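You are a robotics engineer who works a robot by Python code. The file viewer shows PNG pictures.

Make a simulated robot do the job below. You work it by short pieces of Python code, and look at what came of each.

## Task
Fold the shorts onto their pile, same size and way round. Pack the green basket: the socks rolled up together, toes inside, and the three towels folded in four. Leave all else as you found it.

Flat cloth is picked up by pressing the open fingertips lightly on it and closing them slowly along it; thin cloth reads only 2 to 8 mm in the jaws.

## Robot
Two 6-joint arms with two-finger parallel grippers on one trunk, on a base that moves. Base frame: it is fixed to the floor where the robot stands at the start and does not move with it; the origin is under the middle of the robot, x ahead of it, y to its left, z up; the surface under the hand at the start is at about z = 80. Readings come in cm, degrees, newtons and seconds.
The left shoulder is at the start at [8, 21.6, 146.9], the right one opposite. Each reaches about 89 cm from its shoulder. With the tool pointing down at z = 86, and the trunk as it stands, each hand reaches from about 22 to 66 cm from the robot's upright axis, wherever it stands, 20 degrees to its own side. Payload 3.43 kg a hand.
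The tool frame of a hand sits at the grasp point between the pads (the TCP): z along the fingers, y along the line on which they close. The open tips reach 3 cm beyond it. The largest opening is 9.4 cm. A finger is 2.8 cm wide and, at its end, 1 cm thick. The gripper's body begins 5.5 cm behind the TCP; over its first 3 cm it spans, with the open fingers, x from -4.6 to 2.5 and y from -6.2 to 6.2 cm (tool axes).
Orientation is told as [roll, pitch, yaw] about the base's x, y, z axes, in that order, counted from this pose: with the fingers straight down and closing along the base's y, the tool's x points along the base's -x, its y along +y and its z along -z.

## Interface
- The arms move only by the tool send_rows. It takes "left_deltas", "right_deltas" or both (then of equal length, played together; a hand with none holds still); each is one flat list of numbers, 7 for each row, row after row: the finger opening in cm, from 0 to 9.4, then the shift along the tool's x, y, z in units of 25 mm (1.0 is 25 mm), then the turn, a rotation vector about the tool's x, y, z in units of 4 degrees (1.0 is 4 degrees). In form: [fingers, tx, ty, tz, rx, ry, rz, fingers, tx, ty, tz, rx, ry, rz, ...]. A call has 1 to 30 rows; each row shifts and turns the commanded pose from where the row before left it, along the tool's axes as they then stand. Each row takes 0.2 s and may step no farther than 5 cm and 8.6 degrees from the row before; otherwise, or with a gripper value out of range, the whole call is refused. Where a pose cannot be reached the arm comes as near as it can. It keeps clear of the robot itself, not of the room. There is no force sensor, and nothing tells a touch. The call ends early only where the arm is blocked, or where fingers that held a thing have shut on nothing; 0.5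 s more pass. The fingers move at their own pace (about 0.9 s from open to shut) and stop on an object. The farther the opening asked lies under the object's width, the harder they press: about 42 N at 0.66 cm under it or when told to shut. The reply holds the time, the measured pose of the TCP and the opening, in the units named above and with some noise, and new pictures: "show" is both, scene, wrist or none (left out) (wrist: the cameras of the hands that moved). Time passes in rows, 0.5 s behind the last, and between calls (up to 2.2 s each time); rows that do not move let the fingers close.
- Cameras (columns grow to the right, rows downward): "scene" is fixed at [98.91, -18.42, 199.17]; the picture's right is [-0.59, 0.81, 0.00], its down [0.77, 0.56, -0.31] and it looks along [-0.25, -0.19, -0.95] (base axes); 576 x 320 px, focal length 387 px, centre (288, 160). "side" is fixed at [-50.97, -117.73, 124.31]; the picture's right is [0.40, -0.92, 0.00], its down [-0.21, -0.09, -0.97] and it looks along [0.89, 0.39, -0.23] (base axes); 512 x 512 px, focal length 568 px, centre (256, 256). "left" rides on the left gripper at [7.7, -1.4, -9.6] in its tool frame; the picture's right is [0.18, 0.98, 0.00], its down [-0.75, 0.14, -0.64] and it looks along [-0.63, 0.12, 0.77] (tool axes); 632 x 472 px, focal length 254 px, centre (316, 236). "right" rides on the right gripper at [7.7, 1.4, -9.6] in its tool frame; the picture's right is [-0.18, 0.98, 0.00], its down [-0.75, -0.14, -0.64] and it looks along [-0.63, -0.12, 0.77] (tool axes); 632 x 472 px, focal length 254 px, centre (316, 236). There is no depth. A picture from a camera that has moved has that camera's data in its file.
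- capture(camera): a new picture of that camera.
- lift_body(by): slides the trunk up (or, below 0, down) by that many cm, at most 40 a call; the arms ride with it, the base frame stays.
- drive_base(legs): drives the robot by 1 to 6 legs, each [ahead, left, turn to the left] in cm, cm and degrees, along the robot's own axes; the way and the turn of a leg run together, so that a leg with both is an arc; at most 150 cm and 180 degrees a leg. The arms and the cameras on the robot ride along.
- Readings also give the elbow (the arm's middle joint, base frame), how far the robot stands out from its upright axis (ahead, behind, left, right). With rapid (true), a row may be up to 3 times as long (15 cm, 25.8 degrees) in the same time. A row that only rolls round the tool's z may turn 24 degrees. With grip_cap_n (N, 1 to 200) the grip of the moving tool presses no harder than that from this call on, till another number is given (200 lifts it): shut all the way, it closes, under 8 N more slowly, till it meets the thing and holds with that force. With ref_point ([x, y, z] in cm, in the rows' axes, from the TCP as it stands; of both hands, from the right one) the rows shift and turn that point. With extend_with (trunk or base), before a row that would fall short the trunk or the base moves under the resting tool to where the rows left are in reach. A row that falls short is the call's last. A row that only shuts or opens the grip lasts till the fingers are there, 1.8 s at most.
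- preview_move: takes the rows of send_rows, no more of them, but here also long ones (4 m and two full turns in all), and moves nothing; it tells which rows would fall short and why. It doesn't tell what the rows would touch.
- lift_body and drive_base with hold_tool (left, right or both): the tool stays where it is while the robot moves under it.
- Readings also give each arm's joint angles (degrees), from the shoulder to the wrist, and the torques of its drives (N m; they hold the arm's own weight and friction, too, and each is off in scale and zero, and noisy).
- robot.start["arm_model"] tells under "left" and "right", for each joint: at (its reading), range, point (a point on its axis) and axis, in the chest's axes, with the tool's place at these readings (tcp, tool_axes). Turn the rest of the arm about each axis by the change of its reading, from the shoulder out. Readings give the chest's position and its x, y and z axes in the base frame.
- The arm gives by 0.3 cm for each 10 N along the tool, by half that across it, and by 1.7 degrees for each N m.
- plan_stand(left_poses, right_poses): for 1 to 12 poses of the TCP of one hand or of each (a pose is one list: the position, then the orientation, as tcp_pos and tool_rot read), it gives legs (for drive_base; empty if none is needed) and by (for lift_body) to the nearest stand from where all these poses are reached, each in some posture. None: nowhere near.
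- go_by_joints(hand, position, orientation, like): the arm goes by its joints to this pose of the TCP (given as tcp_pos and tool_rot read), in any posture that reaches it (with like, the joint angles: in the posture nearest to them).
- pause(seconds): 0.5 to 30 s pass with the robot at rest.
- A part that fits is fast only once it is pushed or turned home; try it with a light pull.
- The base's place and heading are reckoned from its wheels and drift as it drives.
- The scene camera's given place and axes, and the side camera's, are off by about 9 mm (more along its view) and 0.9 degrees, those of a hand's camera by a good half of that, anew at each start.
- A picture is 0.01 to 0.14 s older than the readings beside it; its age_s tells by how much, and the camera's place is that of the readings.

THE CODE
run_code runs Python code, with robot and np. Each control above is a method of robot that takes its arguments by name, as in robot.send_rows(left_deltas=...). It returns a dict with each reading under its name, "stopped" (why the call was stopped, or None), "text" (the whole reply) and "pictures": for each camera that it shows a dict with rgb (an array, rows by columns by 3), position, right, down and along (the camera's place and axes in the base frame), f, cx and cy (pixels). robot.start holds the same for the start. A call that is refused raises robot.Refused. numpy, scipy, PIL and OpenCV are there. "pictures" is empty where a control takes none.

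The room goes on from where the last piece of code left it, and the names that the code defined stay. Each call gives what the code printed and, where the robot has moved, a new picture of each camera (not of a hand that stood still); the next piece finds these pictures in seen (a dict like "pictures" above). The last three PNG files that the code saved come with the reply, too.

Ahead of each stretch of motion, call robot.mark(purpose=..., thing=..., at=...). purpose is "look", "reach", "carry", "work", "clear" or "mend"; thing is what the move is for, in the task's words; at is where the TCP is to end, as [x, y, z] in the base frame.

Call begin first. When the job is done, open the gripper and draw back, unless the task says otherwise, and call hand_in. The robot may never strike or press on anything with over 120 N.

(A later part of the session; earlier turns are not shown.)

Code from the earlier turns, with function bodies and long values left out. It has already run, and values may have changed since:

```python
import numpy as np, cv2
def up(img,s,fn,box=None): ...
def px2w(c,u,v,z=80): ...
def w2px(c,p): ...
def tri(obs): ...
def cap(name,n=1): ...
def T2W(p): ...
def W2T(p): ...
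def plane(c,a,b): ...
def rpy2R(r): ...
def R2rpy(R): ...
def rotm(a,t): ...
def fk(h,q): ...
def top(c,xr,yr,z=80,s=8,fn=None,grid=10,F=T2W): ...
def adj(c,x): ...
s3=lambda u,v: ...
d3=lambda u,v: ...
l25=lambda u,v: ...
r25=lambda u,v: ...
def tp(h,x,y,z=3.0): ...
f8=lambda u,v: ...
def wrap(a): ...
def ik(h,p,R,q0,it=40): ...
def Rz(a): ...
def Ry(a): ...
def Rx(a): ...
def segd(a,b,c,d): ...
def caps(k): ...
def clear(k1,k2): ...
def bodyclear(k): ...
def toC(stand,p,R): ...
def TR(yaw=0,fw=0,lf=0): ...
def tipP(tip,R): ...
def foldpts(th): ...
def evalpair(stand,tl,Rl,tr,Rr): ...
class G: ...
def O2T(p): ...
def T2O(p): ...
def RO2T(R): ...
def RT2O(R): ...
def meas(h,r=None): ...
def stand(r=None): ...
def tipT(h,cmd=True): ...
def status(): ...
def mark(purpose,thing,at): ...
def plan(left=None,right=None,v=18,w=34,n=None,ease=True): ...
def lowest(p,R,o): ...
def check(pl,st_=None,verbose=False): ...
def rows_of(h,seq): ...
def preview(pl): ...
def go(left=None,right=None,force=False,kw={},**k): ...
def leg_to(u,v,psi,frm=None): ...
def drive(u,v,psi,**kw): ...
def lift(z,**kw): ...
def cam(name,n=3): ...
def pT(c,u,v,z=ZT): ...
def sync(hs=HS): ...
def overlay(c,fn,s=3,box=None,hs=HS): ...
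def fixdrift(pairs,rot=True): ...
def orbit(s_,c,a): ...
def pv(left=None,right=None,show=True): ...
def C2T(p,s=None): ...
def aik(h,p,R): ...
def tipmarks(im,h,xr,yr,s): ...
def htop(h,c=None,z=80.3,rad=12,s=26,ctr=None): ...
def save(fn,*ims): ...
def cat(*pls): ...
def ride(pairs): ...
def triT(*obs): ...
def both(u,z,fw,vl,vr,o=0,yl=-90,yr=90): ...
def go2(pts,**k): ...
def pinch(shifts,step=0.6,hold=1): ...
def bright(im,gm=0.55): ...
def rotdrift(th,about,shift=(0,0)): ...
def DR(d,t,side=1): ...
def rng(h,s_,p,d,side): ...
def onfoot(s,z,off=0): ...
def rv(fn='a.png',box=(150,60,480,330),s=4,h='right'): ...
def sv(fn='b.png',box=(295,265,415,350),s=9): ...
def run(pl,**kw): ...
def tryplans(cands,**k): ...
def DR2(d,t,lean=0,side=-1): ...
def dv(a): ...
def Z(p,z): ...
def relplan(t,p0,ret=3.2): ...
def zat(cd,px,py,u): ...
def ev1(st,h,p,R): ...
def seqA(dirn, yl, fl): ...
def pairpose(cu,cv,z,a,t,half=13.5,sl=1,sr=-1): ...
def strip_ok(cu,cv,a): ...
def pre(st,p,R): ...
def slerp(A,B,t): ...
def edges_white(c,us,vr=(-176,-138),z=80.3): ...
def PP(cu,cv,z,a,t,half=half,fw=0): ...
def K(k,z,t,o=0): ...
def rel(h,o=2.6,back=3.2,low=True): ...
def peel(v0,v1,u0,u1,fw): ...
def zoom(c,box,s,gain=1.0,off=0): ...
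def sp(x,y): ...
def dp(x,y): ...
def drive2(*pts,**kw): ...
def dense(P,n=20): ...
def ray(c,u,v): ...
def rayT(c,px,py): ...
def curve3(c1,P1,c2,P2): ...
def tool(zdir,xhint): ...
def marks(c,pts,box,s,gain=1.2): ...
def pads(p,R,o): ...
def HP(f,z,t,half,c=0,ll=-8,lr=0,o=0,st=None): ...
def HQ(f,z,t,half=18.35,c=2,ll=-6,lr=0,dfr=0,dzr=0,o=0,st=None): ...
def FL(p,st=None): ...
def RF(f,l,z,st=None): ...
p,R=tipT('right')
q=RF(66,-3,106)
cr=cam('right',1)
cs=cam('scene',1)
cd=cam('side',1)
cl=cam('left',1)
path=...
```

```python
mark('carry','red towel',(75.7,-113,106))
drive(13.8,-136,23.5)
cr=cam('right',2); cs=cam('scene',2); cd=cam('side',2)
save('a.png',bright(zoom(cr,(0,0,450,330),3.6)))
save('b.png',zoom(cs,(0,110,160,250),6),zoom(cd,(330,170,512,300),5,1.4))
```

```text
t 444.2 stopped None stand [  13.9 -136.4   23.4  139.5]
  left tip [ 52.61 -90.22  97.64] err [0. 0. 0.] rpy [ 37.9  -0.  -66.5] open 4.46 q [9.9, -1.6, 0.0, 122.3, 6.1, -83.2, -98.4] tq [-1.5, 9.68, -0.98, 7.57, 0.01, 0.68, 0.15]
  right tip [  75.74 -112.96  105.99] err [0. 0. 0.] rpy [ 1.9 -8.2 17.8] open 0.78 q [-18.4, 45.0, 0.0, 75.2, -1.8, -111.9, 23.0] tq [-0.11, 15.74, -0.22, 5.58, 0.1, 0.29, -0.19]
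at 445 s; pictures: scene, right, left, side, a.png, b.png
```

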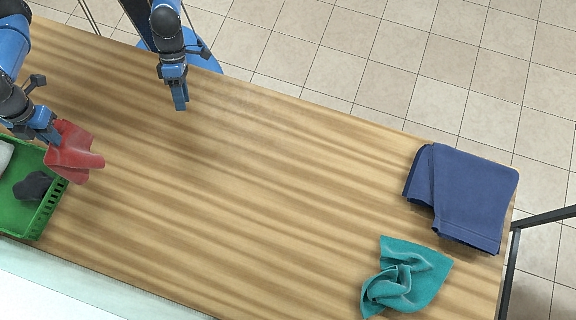

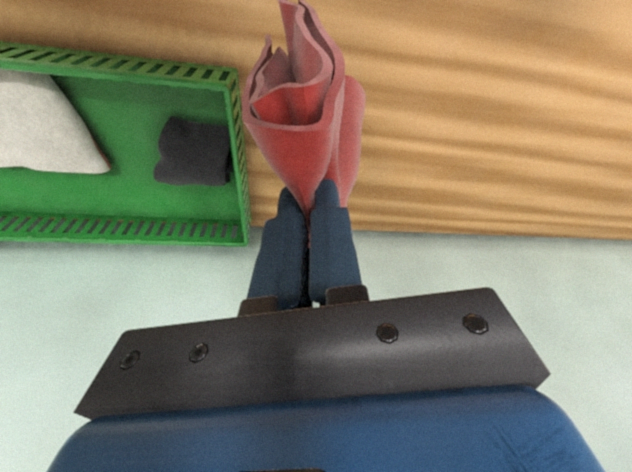

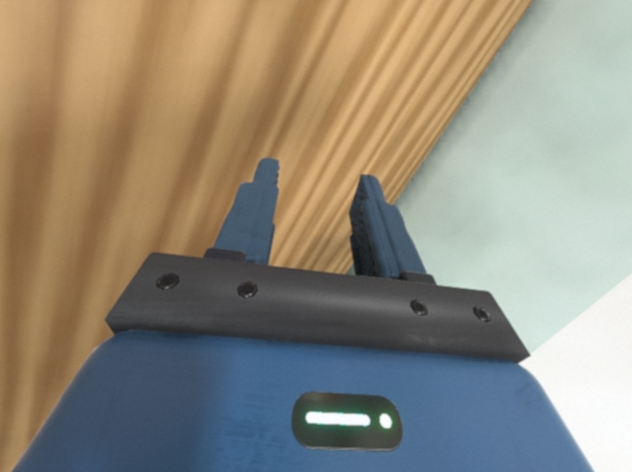

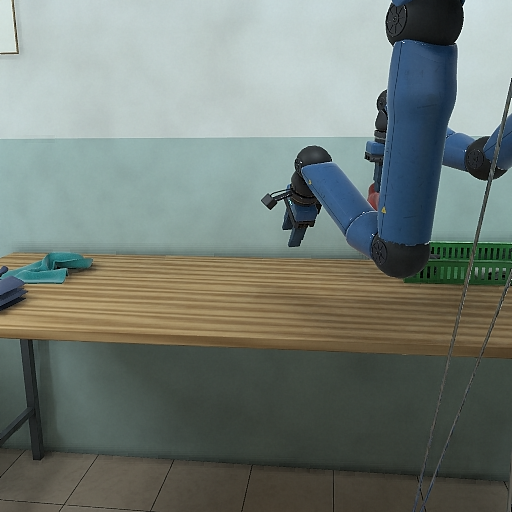

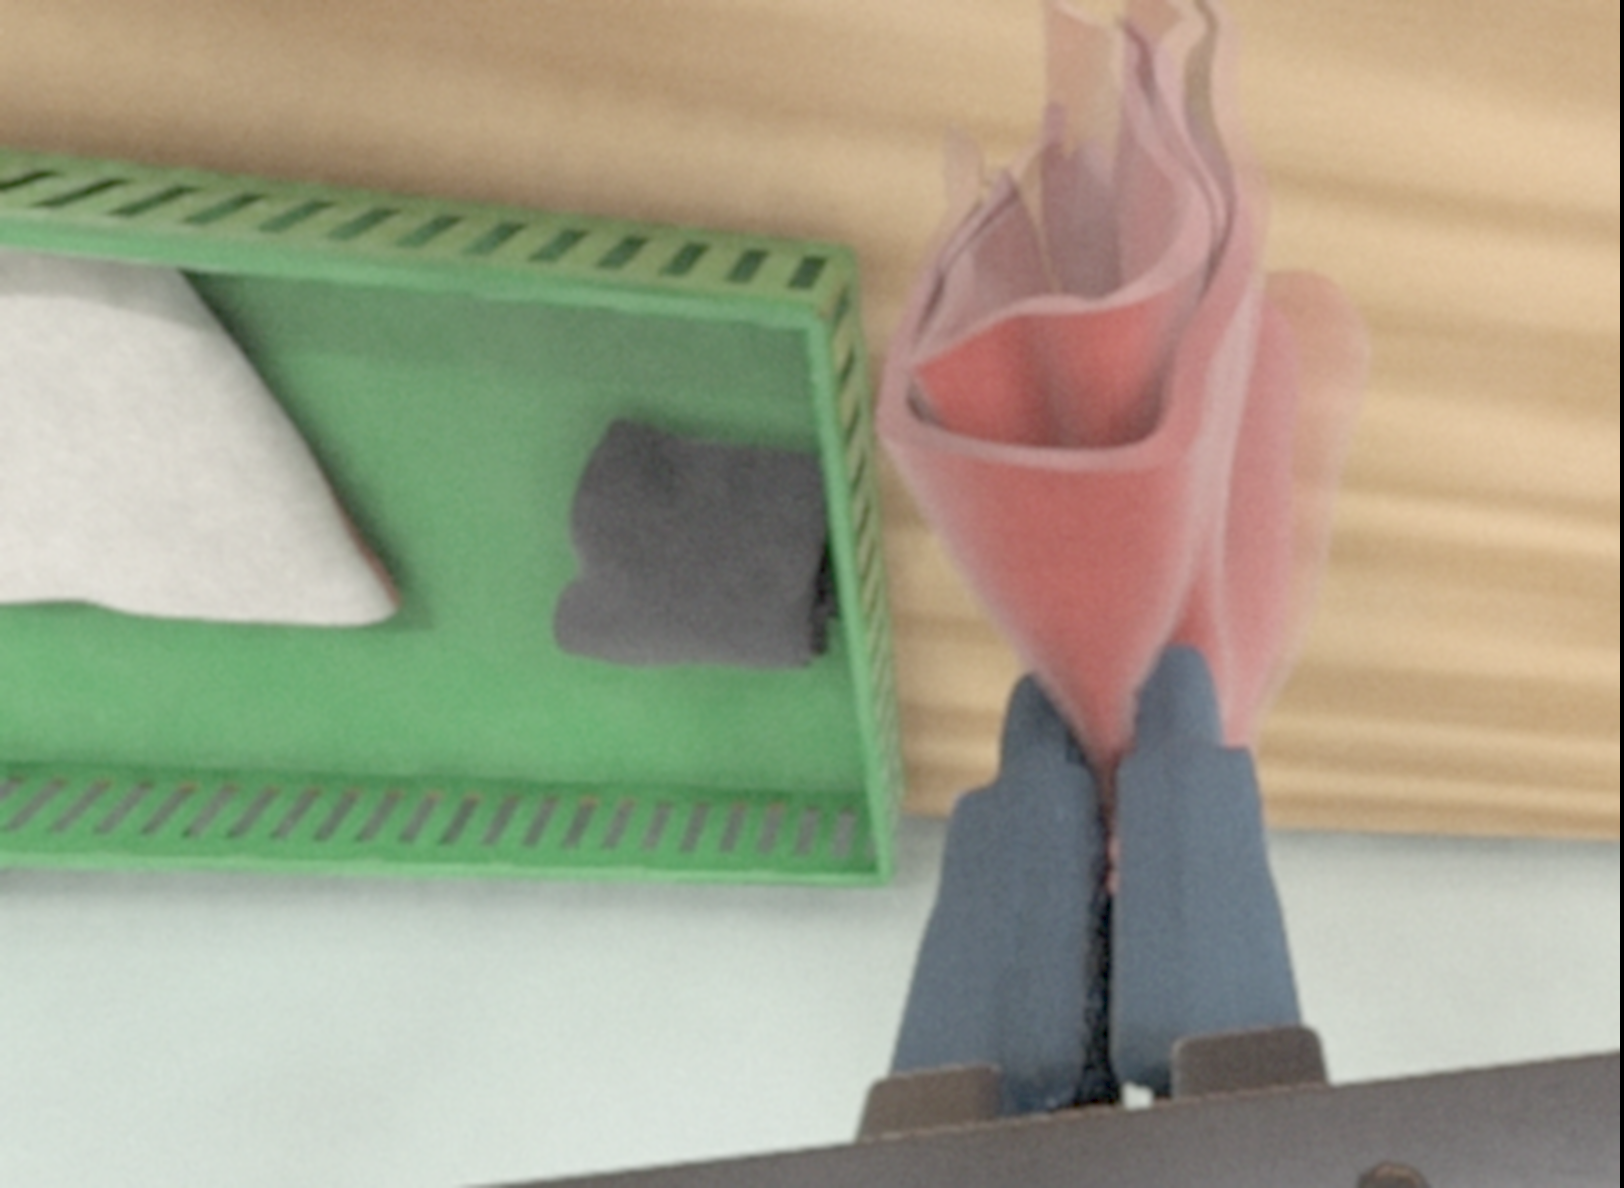

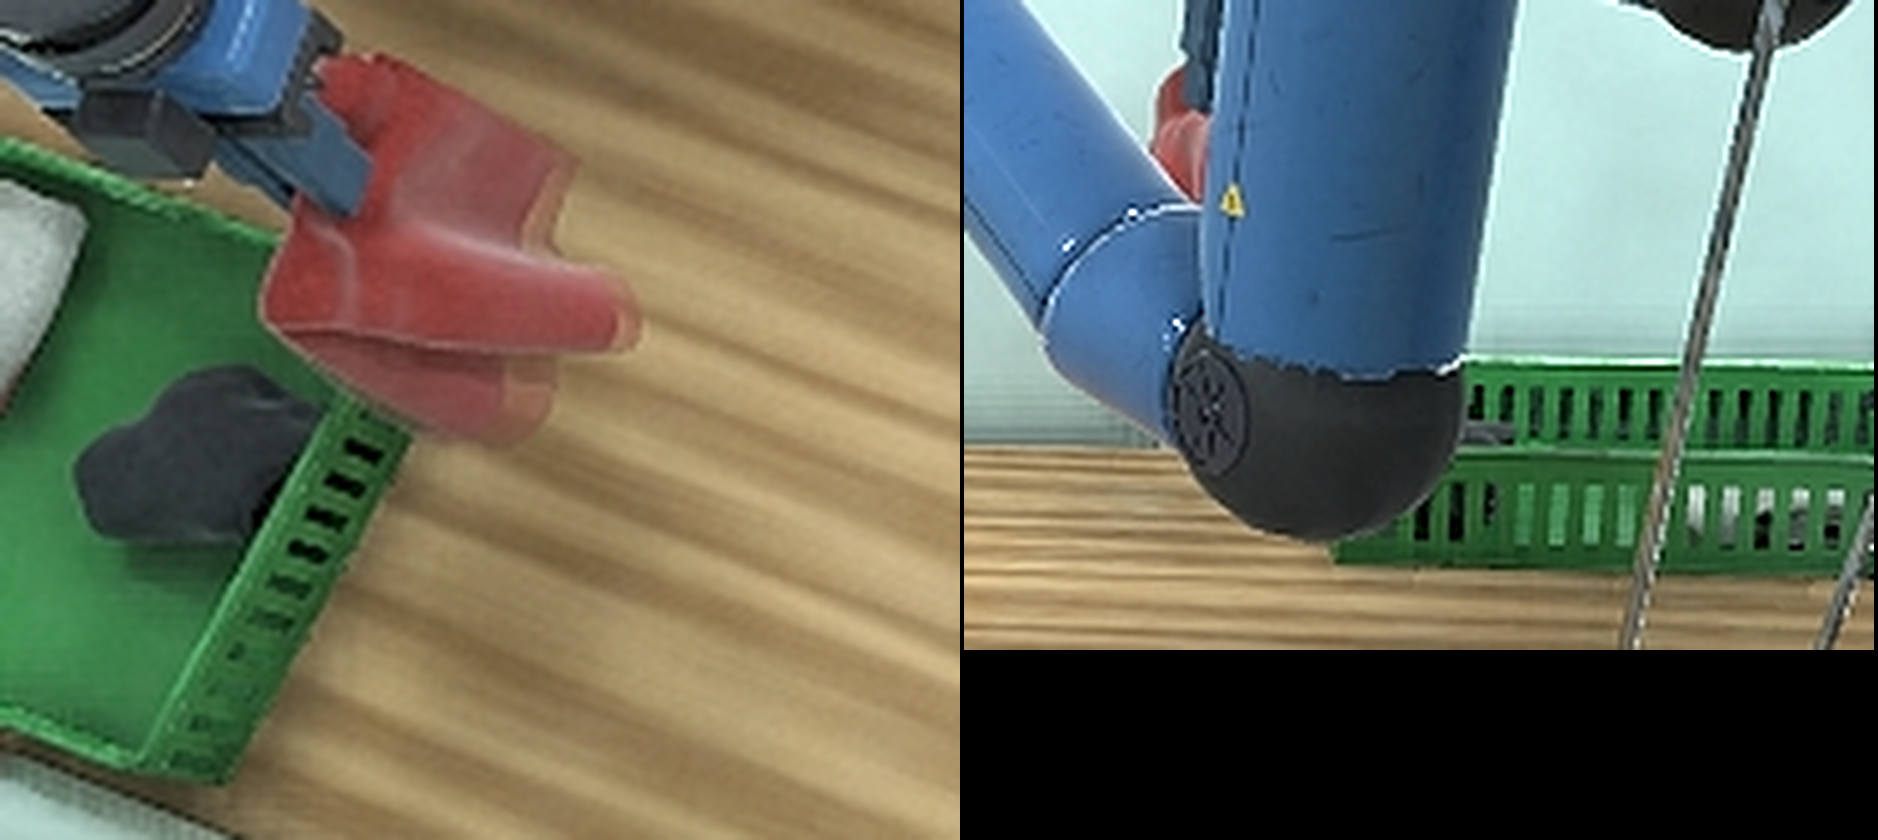

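```python
A=pT(cr,853/3.6,246/3.6,80); B=pT(cr,891/3.6,884/3.6,86.7)
print(A,B,'near bottom edge',pT(cr,0,148/3.6,80),'far rim',pT(cr,0,868/3.6,86.7), 'near rim inner',pT(cr,0,250/3.6,86.7),pT(cr,800/3.6,328/3.6,86.7))
print('white fold',[pT(cr,x/3.6,y/3.6,83).round(1) for x,y in [(180,268),(300,440),(398,605),(200,615),(0,603)]])
```

```text
[  76.65724404 -120.69912758   80.        ] [ 102.55421047 -120.38475818   86.7       ] near bottom edge [  76.93037181 -146.11393317   80.        ] far rim [ 103.68399344 -159.65367859   86.7       ] near rim inner [  77.4465535  -141.96918233   86.7       ] [  77.1119132  -121.29278846   86.7       ]
white fold [array([  78.7, -140.5,   83. ]), array([  83.9, -139.7,   83. ]), array([  90.6, -139.4,   83. ]), array([  91.7, -147.1,   83. ]), array([  91.8, -154.1,   83. ])]
at 445 s; pictures: none, as the robot has not moved
```

```python
W=[((82,-118,107.8),TR(9,11,12),0),((85,-127,107.8),TR(2,11,18),0),((85.6,-135,106.6),TR(0,10,22),0),((85.8,-140,104.6),TR(0,9,25),0)]
mark('carry','red towel',W[-1][0])
go(right=W,v=13,w=22); status()
cr=cam('right',1); cs=cam('scene',1); cd=cam('side',1); cl=cam('left',1)
save('a.png',bright(zoom(cr,(0,0,500,330),3.2)))
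save('b.png',zoom(cs,(0,110,100,250),6),zoom(cd,(380,170,512,300),6,1.4))
```

```text
rows 15 min [margL margR arms bodyL bodyR tip elbow] [24.8  3.8 23.5  5.9 20.7 24.  23.2] at [ 0  0  0  0  0 14  0] max dq 3.0
t 449.3 stopped None stand [  13.9 -136.3   23.4  139.5]
  left tip [ 52.58 -90.13  97.61] err [-0.04  0.09 -0.03] rpy [ 37.9  -0.1 -66.5] open 4.46 q [9.9, -1.6, 0.0, 122.3, 6.1, -83.2, -98.4] tq [-1.6, 9.65, -1.18, 8.09, 0.11, 0.76, 0.09]
  right tip [  85.79 -139.89  104.64] err [-0.01  0.11  0.04] rpy [25.2 -8.9 -2.2] open 0.76 q [19.9, 34.6, 0.0, 87.9, 25.6, -109.1, 15.1] tq [0.28, 14.19, -0.21, 5.63, 0.55, 0.65, 0.05]
at 450 s; pictures: scene, right, side, a.png, b.png
```

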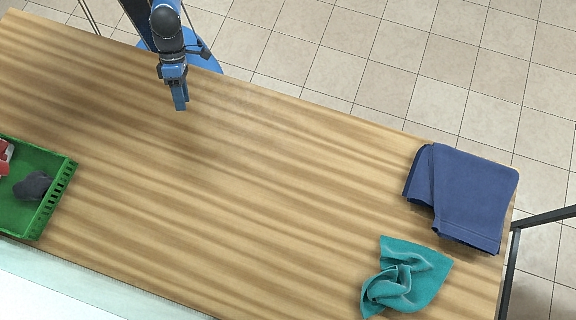

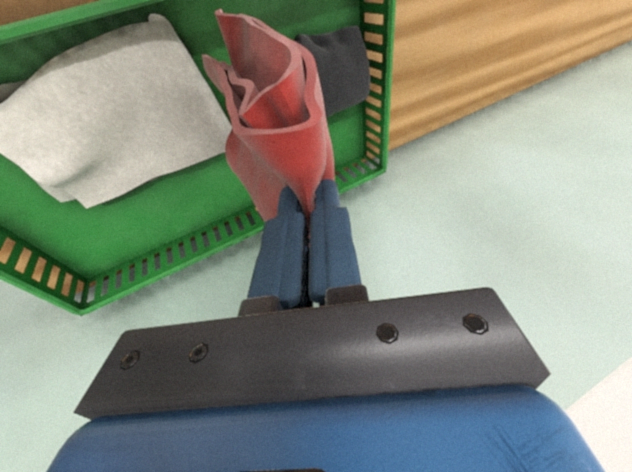

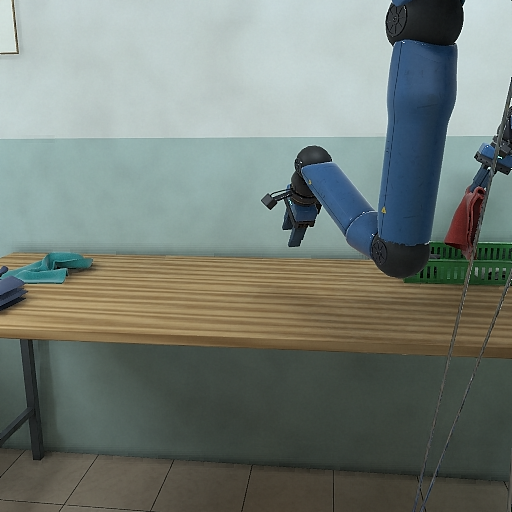

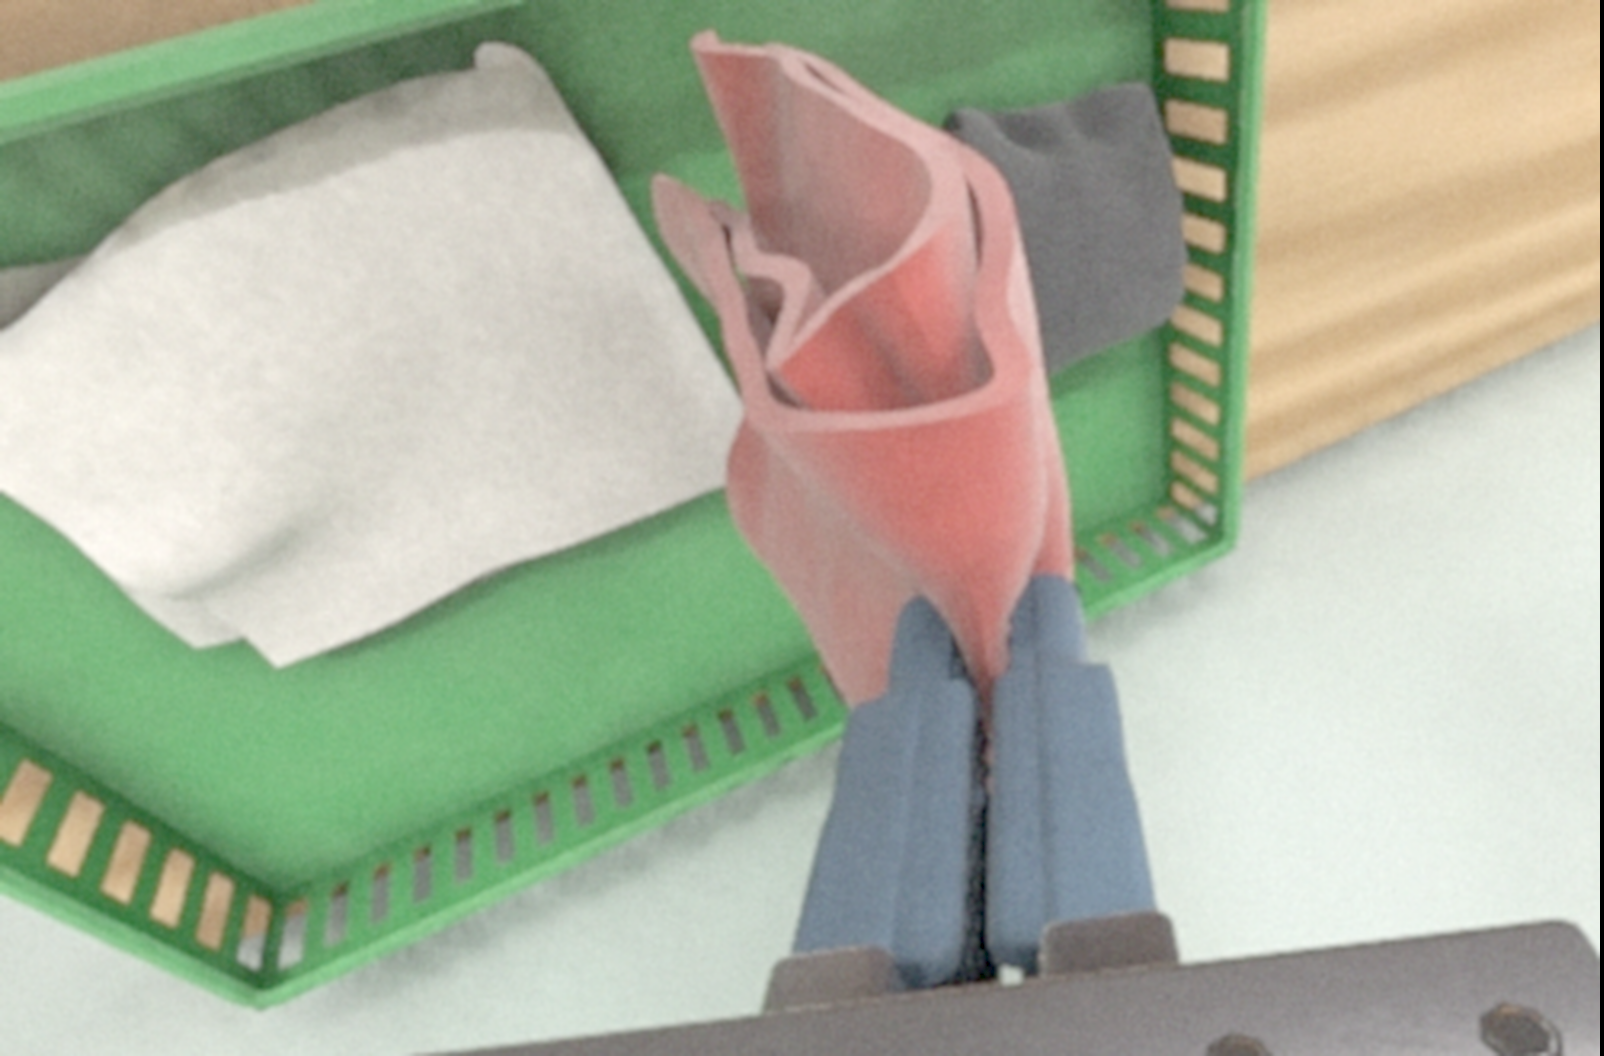

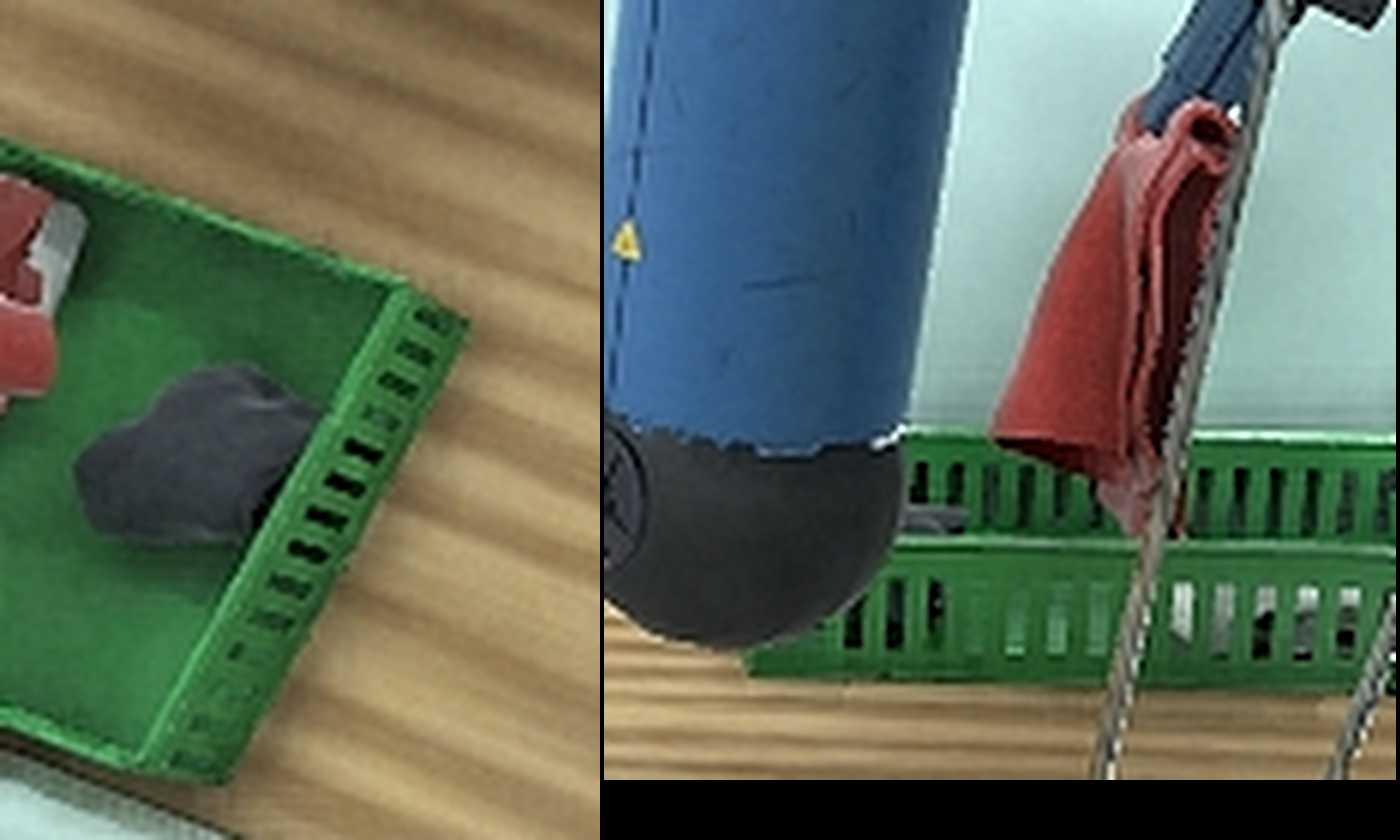

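```python
def sd(x,y): return (cd,380+(x-604)/6,170+y/6)
print('lead outer',triT(sd(1178,537),(cr,660/3.2,178/3.2)))
print('lead inner',triT(sd(1140,535),(cr,720/3.2,205/3.2)))
print('trail near',triT(sd(1160,485),(cr,700/3.2,38/3.2)), triT(sd(1140,480),(cr,700/3.2,38/3.2)))
print('trail far',triT(sd(993,438),(cs,55/6,110+350/6)))
print('white',[pT(cr,x/3.2,y/3.2,z).round(1) for x,y,z in [(500,45,83),(735,400,82.5),(280,665,81.6),(200,648,81.6),(0,490,82.2),(0,330,82.5),(200,165,82.5),(0,270,81.3)]])
top(cr,(72,104),(-172,-130),z=82.5,s=24,fn='a.png',grid=5);
```

```text
lead outer (array([  81.4, -140.7,   85.9]), [array([-0.5, -0.1]), array([-1.8, -0.2])])
lead inner (array([  82.4, -139.3,   85.7]), [array([-0.2, -0.1]), array([-0.9, -0.1])])
trail near (array([  78.5, -138.9,   89.1]), [array([-0.6, -0.2]), array([-2.7, -0.4])]) (array([  78.7, -138.5,   89.1]), [array([1. , 0.2]), array([3.7, 0.4])])
trail far (array([  85.6, -133. ,   89.8]), [array([ 0.5, -0.4]), array([0.6, 0.2])])
white [array([  78.2, -142.9,   83. ]), array([  88.9, -140.7,   82.5]), array([  92.5, -159.9,   81.6]), array([  90.9, -161.3,   81.6]), array([  84.4, -161.1,   82.2]), array([  81. , -157.7,   82.5]), array([  79. , -151.1,   82.5]), array([  80. , -157.1,   81.3])]
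at 450 s; pictures: a.png
```

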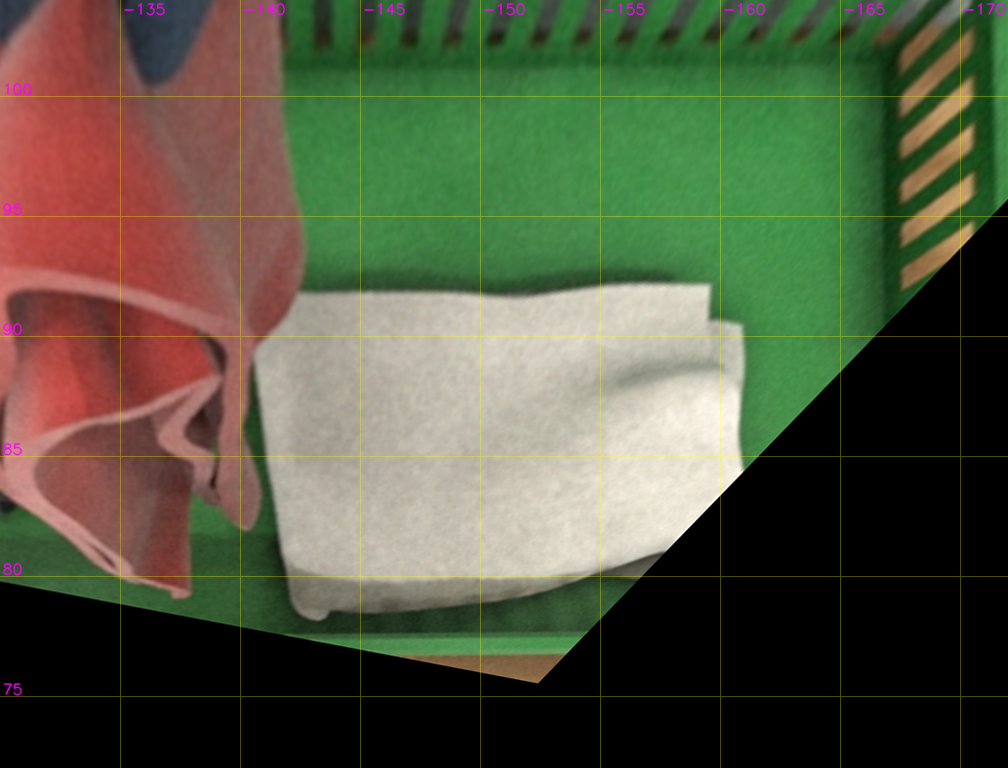

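```python
Wa=[((85.4,-141.2,102.6),TR(0,9,28),0),((85.5,-144.3,101.5),TR(0,9,31),0),((87,-147,99.5),TR(0,9,32),0)]
Wb=[((87.5,-150.2,96.2),TR(0,9,33),0),((87.3,-154,92.2),TR(0,9,34),0),((87.1,-157.5,88.1),TR(0,10,35),0),((87,-160.5,84.7),TR(0,11,36),0)]
print([round(ev1(stand(),'right',w[0],w[1])[0],1) for w in Wa+Wb])
mark('carry','red towel',Wb[-1][0])
go(right=Wa,v=8); status()
cr=cam('right',2); cs=cam('scene',1); cd=cam('side',2)
save('a.png',bright(zoom(cr,(0,0,500,330),3.2)))
save('b.png',zoom(cs,(0,110,100,250),6),zoom(cd,(420,180,512,300),7,1.4))
```

```text
[np.float64(8.4), np.float64(9.3), np.float64(12.4), np.float64(16.2), np.float64(20.5), np.float64(16.6), np.float64(4.0)]
rows 9 min [margL margR arms bodyL bodyR tip elbow] [24.7  6.5 32.1  5.9 22.1 18.8 23.2] at [0 0 0 0 2 8 0] max dq 3.0
t 453.4 stopped None stand [  13.9 -136.3   23.4  139.5]
  left tip [ 52.58 -90.13  97.61] err [-0.04  0.09 -0.03] rpy [ 37.9  -0.1 -66.5] open 4.46 q [9.9, -1.6, 0.0, 122.3, 6.1, -83.2, -98.4] tq [-0.71, 9.87, -1.33, 7.66, 0.21, 0.69, 0.12]
  right tip [  87.   -146.9    99.55] err [-0.    0.1   0.05] rpy [32.2 -8.6 -2.5] open 0.75 q [30.2, 33.5, 0.0, 77.5, 33.7, -102.7, 3.3] tq [0.61, 14.55, -0.08, 5.38, 0.68, 0.32, -0.01]
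at 453 s; pictures: scene, right, side, a.png, b.png
```

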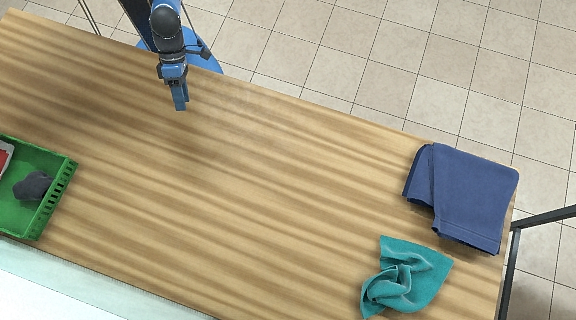

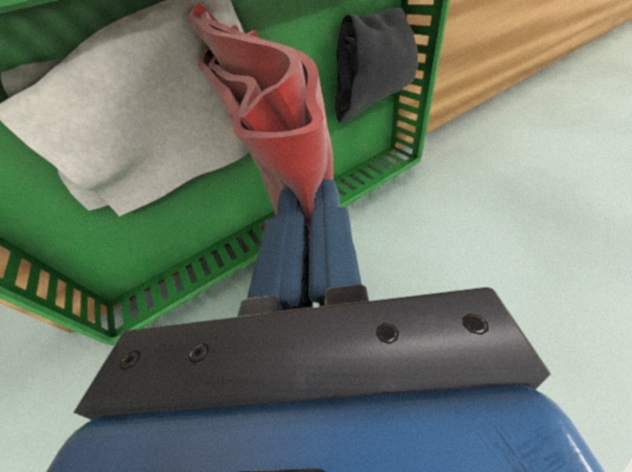

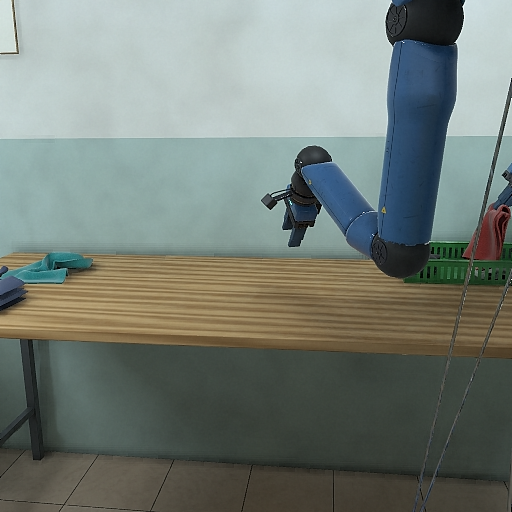

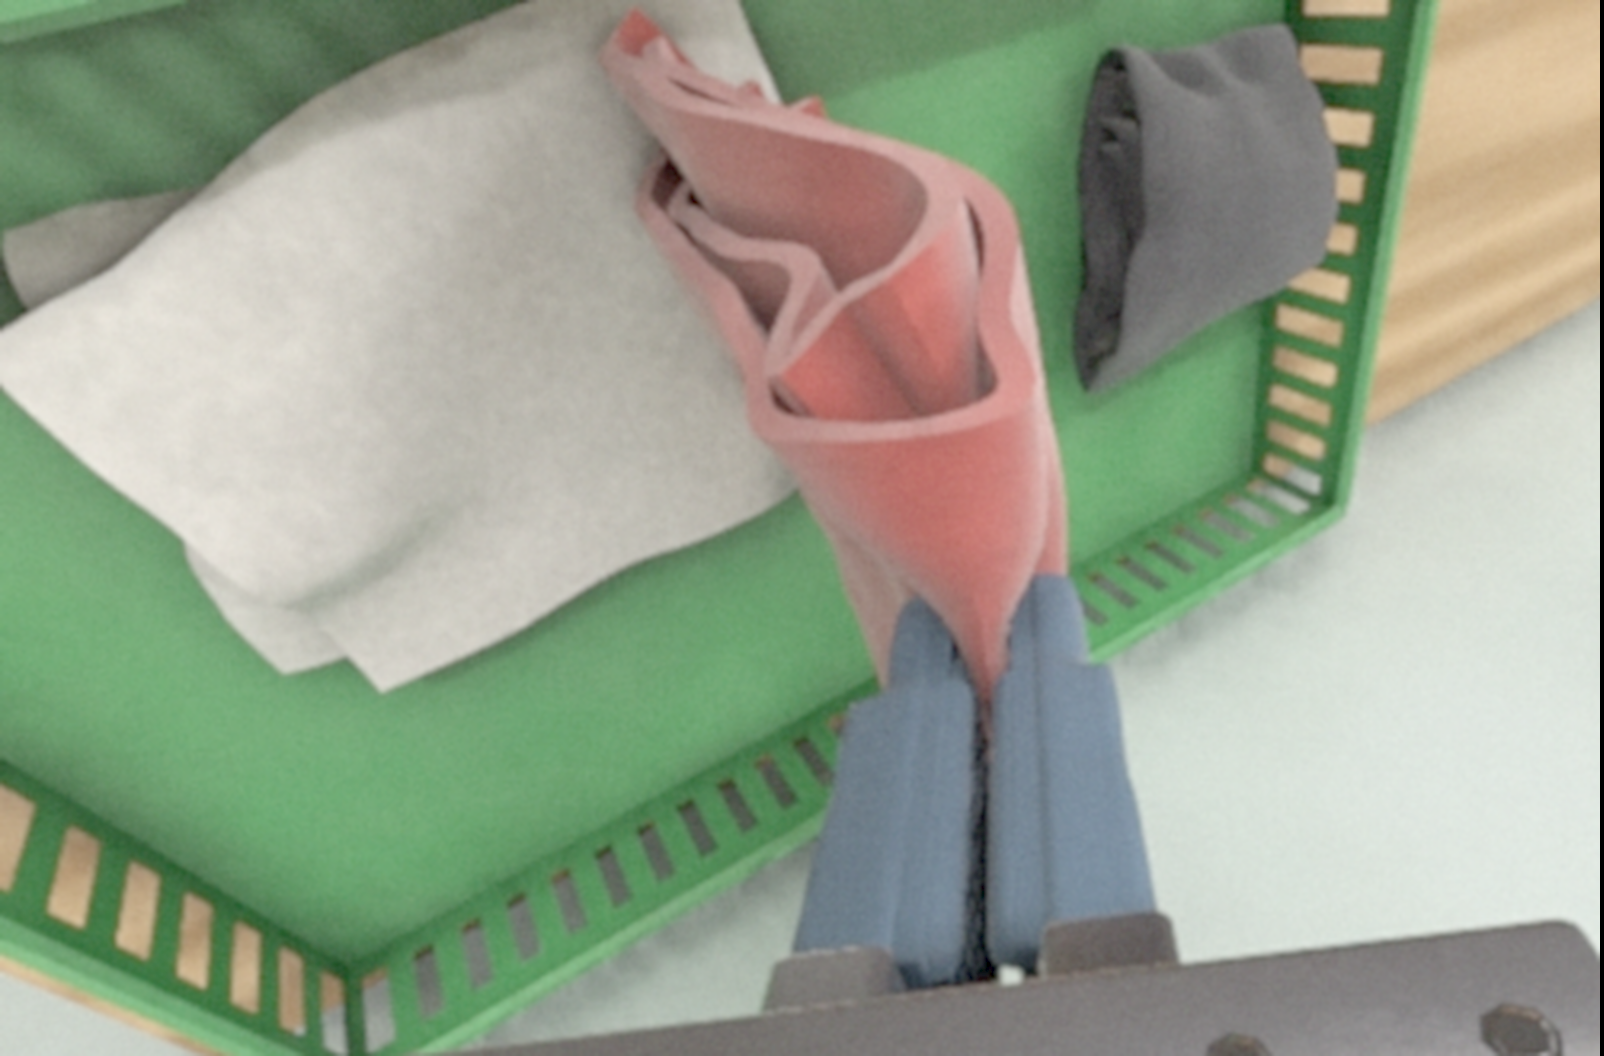

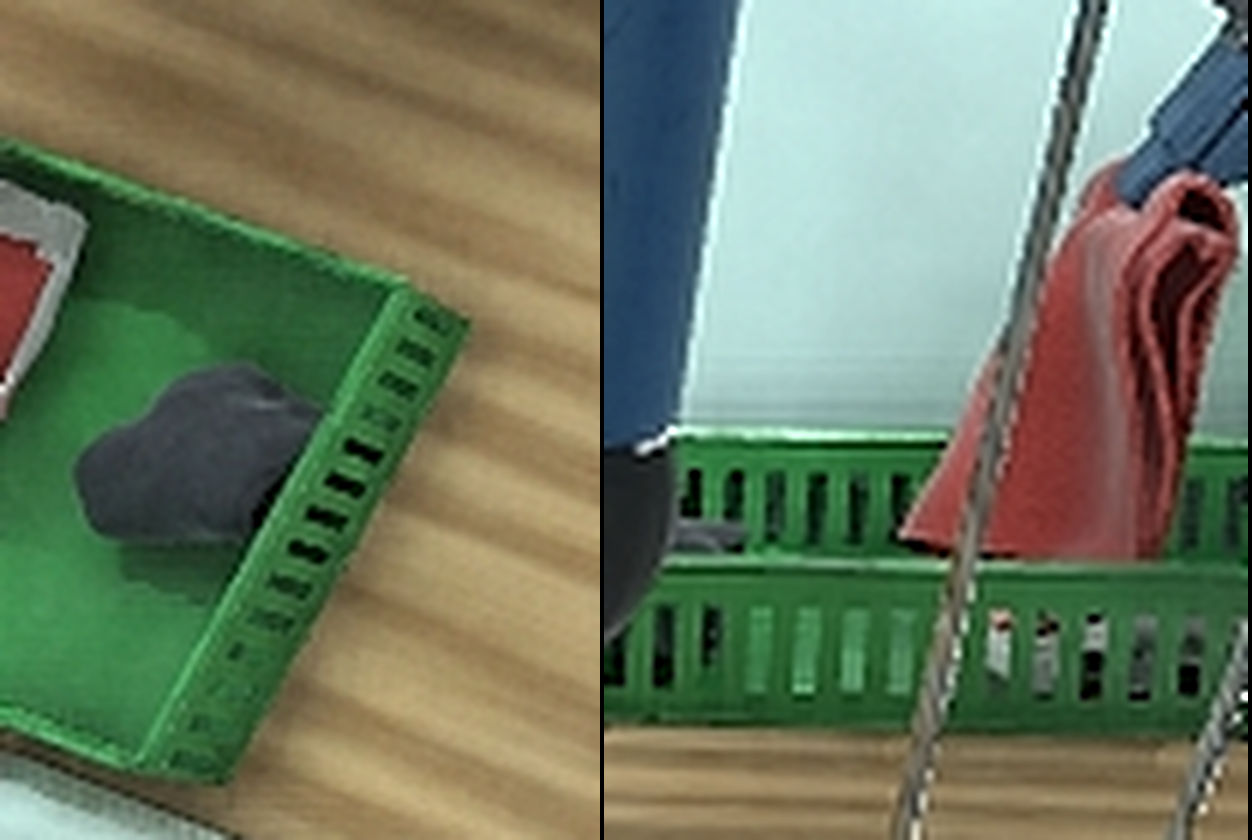

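```python
for n,(x,y) in dict(topc=(635,12),topc2=(660,40),topbend=(603,55),lead1=(752,85),lead2=(818,100),leadbend=(640,205)).items():
    print(n,[pT(cr,x/3.2,y/3.2,z).round(1).tolist() for z in (83,84,85.5)])
print('scene red edge',[pT(cs,x/6,110+y/6,83.3).round(1) for x,y in [(0,232),(45,250),(52,268),(0,368)]])
print('top far corner ray',[ (lambda o,d:(o+d*(u-o[0])/d[0]).round(1))(*rayT(cd,420+(900-604)/7,180+538/7)) for u in (84,87,90)])
save('a.png',bright(zoom(cr,(170,0,290,100),10)))
```

```text
topc [[79.2, -144.9, 83.0], [79.1, -145.2, 84.0], [79.0, -145.5, 85.5]]
topc2 [[79.7, -144.6, 83.0], [79.6, -144.8, 84.0], [79.5, -145.2, 85.5]]
topbend [[79.7, -146.0, 83.0], [79.6, -146.2, 84.0], [79.5, -146.5, 85.5]]
lead1 [[81.0, -142.7, 83.0], [80.8, -143.0, 84.0], [80.7, -143.5, 85.5]]
lead2 [[81.6, -141.0, 83.0], [81.5, -141.4, 84.0], [81.3, -142.0, 85.5]]
leadbend [[82.6, -146.6, 83.0], [82.4, -146.7, 84.0], [82.1, -147.0, 85.5]]
scene red edge [array([  80.7, -144.6,   83.3]), array([  80.8, -141.8,   83.3]), array([  81.5, -140.9,   83.3]), array([  87.2, -140.6,   83.3])]
top far corner ray [array([  84. , -137.7,   86. ]), array([  87. , -138.4,   85.3]), array([  90. , -139.1,   84.6])]
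at 453 s; pictures: a.png
```

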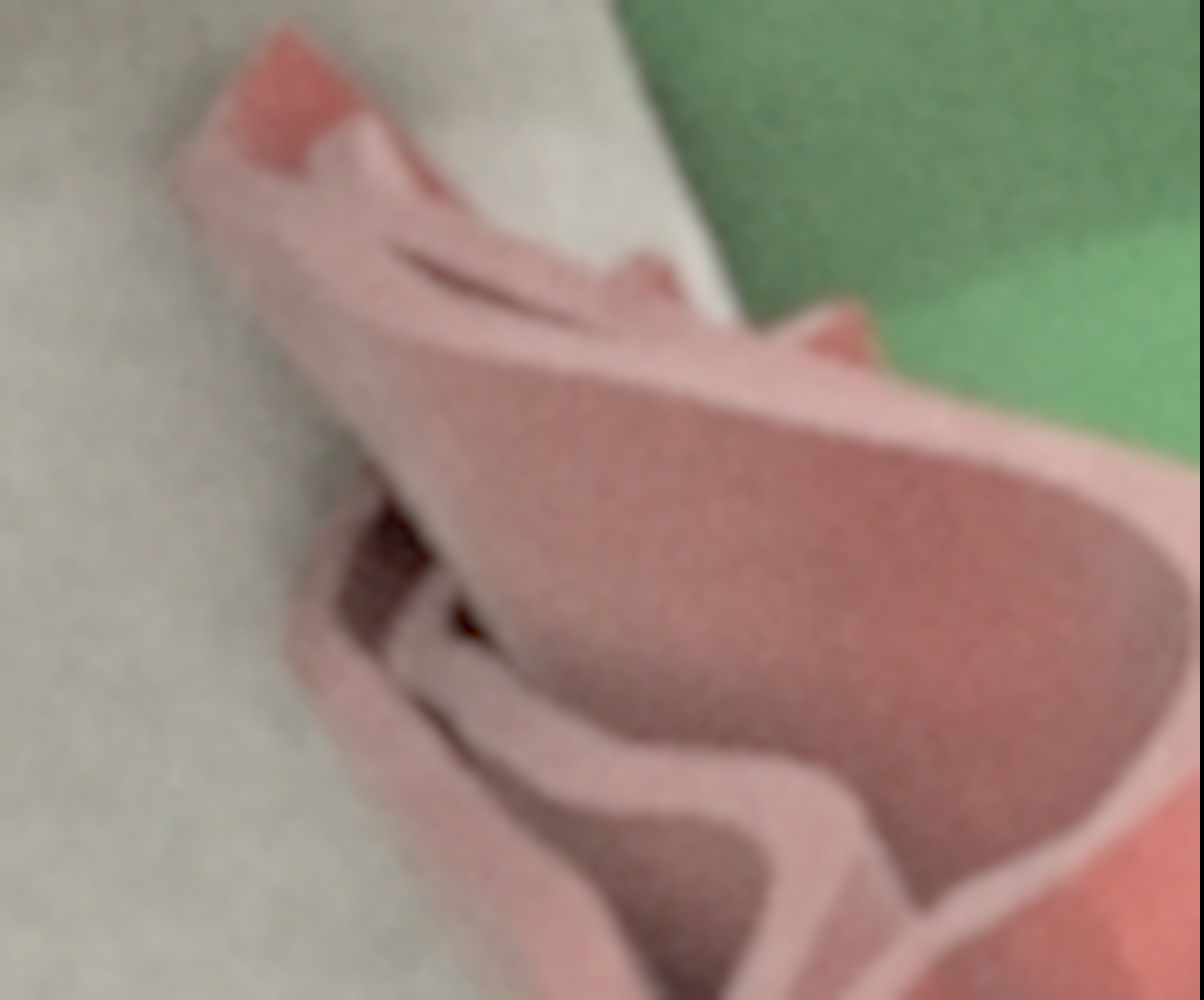

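```python
Wb=[((87.6,-149.4,96.2),TR(0,9,33),0),((87.6,-152.6,92.2),TR(0,9,35),0),((87.3,-155.8,88.1),TR(0,10,37),0),((87,-158.8,84.9),TR(0,10,39),0)]
mark('carry','red towel',Wb[-1][0])
go(right=Wb,v=8); status()
cr=cam('right',2); cs=cam('scene',1); cd=cam('side',2)
save('a.png',bright(zoom(cr,(100,0,560,330),3.2)))
save('b.png',zoom(cs,(0,110,100,250),6),zoom(cd,(420,220,512,300),7,1.4))
```

```text
rows 15 min [margL margR arms bodyL bodyR tip elbow] [24.7  2.1 32.1  5.9 23.4  4.  23.2] at [ 0 14  0  0  0 14  0] max dq 7.0
t 456.8 stopped None stand [  13.9 -136.3   23.4  139.5]
  left tip [ 52.56 -90.12  97.61] err [-0.05  0.1  -0.03] rpy [ 37.9  -0.1 -66.5] open 4.46 q [9.9, -1.6, 0.0, 122.3, 6.1, -83.2, -98.4] tq [-1.14, 10.0, -0.58, 8.25, 0.17, 0.67, 0.13]
  right tip [  87.06 -158.78   85.01] err [0.06 0.02 0.11] rpy [39.2 -9.5 -3.5] open 0.75 q [44.4, 44.5, 0.0, 27.6, 40.6, -80.2, -31.0] tq [0.56, 14.97, -0.19, 4.91, 0.54, -0.49, 0.05]
at 457 s; pictures: scene, right, side, a.png, b.png
```

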